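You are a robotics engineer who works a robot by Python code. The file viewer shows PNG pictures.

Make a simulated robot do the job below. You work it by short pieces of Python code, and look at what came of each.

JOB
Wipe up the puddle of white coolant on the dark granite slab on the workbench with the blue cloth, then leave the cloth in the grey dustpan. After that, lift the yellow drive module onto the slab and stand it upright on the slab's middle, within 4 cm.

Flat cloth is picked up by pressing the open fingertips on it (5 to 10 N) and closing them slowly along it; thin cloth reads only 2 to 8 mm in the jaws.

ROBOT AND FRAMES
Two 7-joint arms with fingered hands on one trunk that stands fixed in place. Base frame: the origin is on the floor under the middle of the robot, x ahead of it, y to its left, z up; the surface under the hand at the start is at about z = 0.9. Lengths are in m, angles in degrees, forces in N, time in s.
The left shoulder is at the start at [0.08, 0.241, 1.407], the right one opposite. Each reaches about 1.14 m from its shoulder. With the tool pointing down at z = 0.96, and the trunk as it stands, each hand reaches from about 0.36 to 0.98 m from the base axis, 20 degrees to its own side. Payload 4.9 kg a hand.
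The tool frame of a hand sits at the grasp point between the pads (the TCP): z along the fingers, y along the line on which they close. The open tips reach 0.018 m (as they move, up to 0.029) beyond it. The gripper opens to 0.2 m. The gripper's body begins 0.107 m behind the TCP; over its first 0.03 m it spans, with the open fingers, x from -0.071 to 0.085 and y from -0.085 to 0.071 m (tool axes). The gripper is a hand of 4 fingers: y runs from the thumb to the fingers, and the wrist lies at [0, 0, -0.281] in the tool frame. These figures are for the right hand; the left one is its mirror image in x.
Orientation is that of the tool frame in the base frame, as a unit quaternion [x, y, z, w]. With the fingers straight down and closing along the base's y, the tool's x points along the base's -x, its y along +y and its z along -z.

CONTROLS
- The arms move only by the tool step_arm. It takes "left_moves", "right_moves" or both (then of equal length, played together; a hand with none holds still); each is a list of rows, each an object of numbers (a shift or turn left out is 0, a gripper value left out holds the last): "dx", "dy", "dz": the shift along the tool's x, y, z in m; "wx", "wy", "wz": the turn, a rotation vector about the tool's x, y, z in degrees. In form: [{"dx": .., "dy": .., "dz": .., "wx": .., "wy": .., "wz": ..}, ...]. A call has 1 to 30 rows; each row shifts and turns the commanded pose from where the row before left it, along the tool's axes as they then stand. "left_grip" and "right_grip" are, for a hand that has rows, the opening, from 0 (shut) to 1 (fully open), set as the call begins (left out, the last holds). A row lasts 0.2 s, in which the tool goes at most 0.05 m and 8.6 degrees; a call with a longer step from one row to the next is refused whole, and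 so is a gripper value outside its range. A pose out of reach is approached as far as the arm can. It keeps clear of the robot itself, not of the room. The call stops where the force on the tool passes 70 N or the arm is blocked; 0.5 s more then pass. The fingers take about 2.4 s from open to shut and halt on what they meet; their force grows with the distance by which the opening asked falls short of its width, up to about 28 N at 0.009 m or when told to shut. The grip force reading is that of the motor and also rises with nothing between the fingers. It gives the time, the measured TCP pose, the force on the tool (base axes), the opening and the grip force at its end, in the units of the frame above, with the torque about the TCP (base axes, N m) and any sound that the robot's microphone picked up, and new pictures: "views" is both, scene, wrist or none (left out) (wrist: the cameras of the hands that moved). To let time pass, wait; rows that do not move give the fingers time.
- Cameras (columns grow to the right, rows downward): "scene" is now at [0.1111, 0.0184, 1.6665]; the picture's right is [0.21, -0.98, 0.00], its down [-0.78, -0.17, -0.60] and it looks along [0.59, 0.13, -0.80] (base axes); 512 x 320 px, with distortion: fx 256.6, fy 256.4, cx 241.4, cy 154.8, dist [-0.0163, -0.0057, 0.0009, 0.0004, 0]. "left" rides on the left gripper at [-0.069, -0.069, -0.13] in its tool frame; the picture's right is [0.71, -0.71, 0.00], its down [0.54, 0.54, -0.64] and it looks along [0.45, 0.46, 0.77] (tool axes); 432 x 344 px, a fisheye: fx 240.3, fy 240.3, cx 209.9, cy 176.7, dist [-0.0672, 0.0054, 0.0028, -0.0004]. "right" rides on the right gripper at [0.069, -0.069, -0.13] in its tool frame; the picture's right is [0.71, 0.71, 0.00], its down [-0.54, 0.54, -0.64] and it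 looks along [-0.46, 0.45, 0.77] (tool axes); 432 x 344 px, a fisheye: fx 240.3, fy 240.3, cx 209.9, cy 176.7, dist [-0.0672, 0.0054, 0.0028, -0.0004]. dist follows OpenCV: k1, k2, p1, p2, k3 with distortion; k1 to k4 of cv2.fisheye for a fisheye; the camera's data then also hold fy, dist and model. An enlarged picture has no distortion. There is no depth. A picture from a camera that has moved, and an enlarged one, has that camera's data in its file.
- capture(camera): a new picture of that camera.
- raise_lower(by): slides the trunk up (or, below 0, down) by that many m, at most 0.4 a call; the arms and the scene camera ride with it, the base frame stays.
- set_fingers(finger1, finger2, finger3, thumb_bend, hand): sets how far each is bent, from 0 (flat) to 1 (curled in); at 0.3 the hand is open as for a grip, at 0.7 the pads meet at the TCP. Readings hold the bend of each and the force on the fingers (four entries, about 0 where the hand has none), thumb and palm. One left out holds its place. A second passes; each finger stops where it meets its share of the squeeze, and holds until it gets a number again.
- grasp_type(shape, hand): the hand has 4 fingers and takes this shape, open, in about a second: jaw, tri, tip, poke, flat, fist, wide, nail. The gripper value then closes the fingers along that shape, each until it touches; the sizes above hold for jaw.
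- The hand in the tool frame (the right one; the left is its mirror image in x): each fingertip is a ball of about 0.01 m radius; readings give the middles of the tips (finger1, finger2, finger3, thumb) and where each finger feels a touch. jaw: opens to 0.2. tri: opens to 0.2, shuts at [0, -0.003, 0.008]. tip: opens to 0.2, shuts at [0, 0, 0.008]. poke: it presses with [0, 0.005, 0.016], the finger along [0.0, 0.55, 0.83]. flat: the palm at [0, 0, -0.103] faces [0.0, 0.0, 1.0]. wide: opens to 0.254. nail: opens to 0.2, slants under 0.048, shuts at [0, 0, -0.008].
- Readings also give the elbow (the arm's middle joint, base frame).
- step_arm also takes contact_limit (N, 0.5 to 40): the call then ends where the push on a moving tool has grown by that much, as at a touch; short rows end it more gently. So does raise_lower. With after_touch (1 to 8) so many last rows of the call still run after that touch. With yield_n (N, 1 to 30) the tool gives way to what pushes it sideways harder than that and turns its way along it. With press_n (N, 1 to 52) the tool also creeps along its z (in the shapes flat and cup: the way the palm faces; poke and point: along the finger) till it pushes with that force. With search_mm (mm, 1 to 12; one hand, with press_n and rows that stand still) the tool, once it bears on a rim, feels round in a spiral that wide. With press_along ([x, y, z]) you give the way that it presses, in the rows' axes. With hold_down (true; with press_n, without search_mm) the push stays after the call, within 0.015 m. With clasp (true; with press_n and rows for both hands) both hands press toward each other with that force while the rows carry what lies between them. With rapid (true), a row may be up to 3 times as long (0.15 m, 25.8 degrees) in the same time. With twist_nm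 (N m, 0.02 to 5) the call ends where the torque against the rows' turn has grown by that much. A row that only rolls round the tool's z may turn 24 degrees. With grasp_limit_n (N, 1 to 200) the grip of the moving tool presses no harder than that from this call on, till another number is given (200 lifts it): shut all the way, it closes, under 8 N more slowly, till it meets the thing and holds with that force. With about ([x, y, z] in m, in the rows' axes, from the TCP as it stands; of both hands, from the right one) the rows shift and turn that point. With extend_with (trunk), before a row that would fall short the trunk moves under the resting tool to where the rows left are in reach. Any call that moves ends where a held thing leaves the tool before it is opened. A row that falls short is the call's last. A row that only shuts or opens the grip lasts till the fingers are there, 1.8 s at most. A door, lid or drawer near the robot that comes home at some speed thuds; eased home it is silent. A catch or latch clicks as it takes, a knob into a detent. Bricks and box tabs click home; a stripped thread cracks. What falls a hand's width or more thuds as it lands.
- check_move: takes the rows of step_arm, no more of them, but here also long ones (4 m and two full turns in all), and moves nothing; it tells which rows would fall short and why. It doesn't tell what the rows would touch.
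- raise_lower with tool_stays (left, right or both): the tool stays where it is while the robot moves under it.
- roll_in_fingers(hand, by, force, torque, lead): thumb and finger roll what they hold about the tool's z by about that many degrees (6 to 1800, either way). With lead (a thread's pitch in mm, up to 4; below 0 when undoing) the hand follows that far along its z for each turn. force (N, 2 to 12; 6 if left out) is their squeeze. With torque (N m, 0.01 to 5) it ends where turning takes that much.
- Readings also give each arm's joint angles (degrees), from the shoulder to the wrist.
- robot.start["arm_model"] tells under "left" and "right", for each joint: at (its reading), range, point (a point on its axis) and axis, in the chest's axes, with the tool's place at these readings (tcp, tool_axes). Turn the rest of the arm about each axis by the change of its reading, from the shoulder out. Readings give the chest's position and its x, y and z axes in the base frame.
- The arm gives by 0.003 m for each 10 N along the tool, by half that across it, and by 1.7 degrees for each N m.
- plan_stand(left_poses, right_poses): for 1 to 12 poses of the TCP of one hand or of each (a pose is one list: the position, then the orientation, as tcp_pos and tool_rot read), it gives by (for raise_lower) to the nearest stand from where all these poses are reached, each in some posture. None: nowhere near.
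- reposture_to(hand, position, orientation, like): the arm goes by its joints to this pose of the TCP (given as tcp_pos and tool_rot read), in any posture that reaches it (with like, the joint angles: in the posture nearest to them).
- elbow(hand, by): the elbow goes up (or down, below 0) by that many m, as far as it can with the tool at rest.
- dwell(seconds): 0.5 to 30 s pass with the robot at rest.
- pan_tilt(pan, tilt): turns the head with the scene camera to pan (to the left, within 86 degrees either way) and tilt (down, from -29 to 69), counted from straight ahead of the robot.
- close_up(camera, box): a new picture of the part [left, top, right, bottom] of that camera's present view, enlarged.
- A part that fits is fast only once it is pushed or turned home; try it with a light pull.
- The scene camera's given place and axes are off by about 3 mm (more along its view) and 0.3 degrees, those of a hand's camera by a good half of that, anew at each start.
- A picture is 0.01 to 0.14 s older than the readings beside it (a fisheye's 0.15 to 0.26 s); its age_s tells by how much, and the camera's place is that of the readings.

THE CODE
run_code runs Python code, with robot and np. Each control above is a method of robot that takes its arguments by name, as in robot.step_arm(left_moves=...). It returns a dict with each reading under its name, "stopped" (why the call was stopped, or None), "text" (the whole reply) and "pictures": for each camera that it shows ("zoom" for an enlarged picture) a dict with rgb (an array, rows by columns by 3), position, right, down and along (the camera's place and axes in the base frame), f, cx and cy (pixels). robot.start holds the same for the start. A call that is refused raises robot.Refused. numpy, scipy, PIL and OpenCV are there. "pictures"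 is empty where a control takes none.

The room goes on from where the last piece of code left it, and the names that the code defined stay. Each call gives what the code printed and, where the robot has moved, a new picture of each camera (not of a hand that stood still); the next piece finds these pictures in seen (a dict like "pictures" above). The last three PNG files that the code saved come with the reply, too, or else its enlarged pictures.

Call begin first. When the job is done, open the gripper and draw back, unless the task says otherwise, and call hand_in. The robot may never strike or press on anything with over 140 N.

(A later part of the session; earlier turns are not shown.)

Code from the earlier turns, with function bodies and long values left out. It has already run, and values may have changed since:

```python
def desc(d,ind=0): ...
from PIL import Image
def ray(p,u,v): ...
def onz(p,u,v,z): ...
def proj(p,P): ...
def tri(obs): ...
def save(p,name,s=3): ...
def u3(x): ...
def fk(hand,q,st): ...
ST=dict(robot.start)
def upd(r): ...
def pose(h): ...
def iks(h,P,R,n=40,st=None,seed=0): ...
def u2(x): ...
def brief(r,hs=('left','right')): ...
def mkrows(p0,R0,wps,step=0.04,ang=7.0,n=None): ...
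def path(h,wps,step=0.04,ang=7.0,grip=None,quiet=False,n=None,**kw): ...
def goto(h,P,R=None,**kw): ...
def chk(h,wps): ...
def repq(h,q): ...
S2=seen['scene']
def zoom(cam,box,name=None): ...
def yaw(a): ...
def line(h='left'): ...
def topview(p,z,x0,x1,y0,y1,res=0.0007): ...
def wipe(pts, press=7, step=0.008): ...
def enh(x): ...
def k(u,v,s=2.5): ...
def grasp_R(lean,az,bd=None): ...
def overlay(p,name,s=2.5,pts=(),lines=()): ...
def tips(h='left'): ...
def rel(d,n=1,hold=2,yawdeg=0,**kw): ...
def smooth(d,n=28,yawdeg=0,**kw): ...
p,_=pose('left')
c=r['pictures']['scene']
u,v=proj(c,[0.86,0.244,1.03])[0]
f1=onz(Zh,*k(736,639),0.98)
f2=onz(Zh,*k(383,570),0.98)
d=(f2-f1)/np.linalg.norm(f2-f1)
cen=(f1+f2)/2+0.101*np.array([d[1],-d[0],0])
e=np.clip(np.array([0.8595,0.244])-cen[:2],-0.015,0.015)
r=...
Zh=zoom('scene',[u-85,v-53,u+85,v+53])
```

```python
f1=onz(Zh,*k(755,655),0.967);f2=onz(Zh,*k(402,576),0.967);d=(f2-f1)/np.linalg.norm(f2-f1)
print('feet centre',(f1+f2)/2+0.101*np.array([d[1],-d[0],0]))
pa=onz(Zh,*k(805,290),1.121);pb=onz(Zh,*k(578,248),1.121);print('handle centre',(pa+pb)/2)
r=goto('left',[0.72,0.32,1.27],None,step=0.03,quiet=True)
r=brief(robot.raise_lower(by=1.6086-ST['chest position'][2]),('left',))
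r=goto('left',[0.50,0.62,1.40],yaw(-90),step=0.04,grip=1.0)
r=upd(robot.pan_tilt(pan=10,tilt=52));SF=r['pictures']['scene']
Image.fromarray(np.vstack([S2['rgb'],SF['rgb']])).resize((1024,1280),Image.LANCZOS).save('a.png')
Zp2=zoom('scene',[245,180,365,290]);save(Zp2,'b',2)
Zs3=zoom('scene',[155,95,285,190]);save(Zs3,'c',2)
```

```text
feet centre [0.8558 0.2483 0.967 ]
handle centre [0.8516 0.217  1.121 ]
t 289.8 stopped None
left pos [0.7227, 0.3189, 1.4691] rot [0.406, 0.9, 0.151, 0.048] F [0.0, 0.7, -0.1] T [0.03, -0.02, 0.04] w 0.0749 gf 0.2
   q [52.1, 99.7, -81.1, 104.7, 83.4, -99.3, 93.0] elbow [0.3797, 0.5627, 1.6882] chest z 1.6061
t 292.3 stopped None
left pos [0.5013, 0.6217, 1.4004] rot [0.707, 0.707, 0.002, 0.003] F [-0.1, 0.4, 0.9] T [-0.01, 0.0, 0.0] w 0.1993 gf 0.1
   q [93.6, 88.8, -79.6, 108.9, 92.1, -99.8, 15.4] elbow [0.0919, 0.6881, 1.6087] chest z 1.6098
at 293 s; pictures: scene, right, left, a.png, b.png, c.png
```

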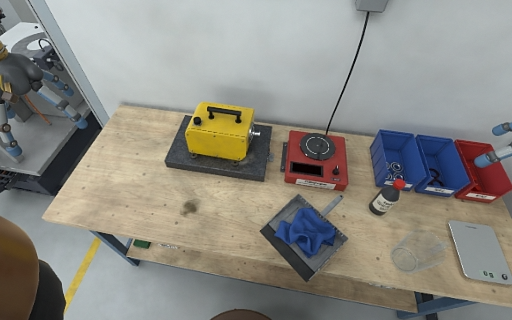

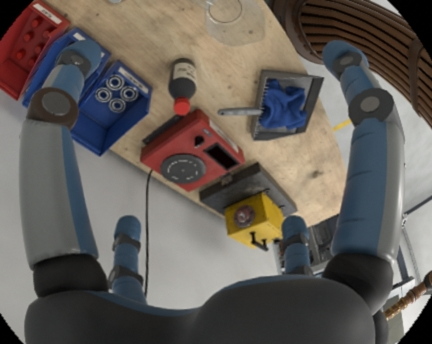

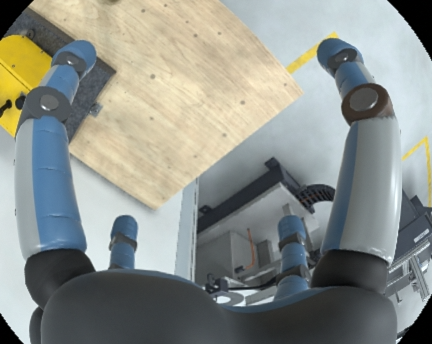

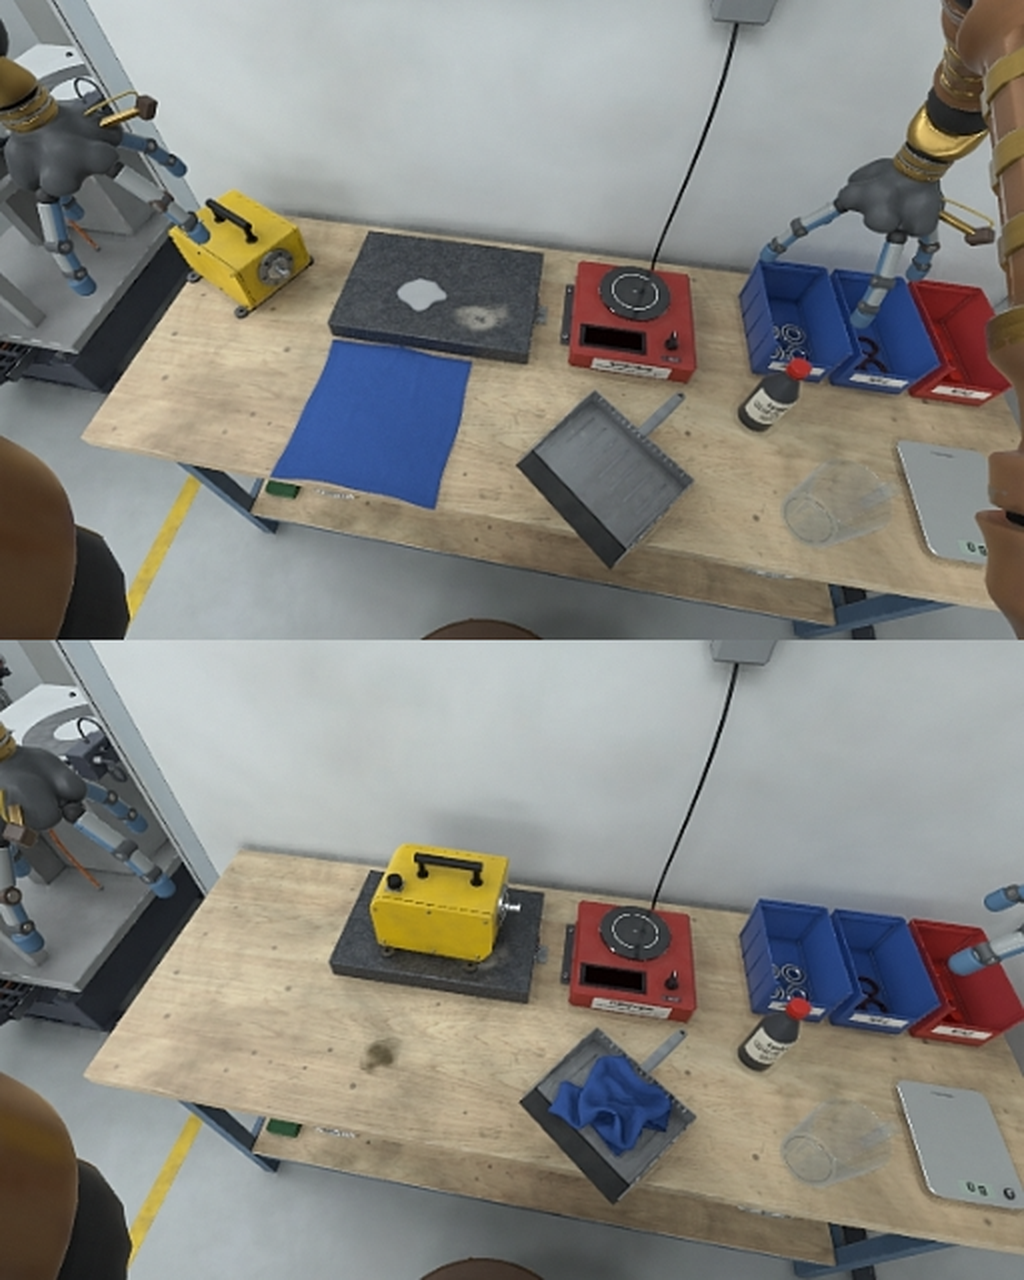

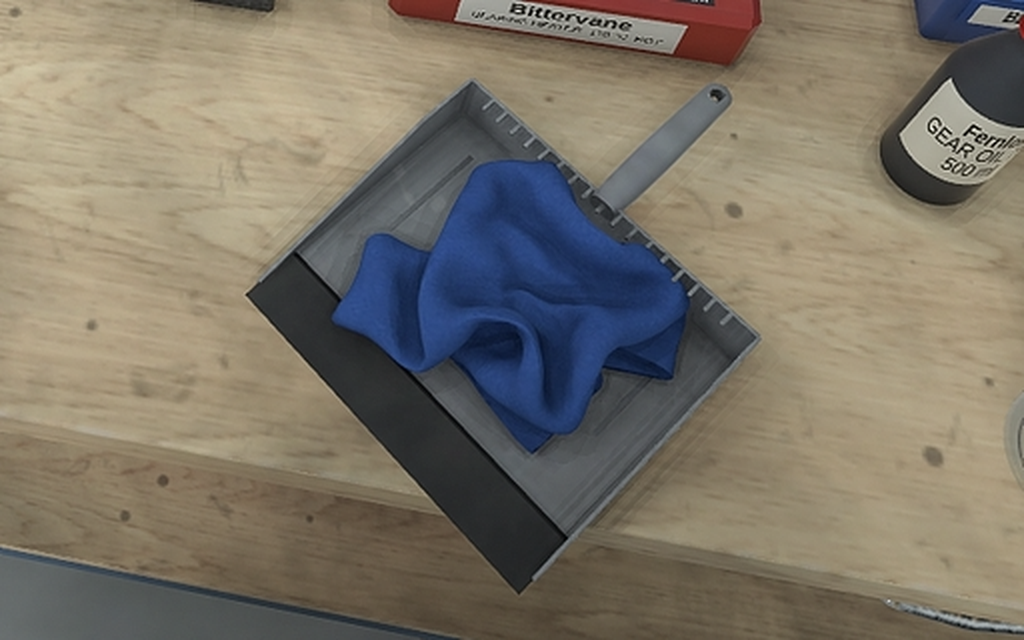

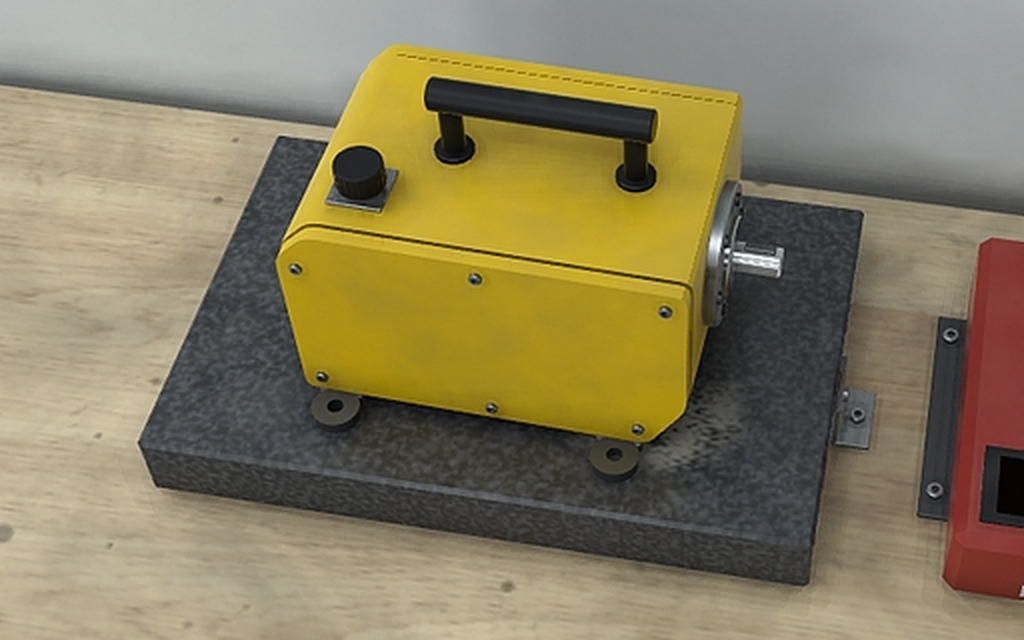

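Request:
hand_in()

```text
Handed in.
```

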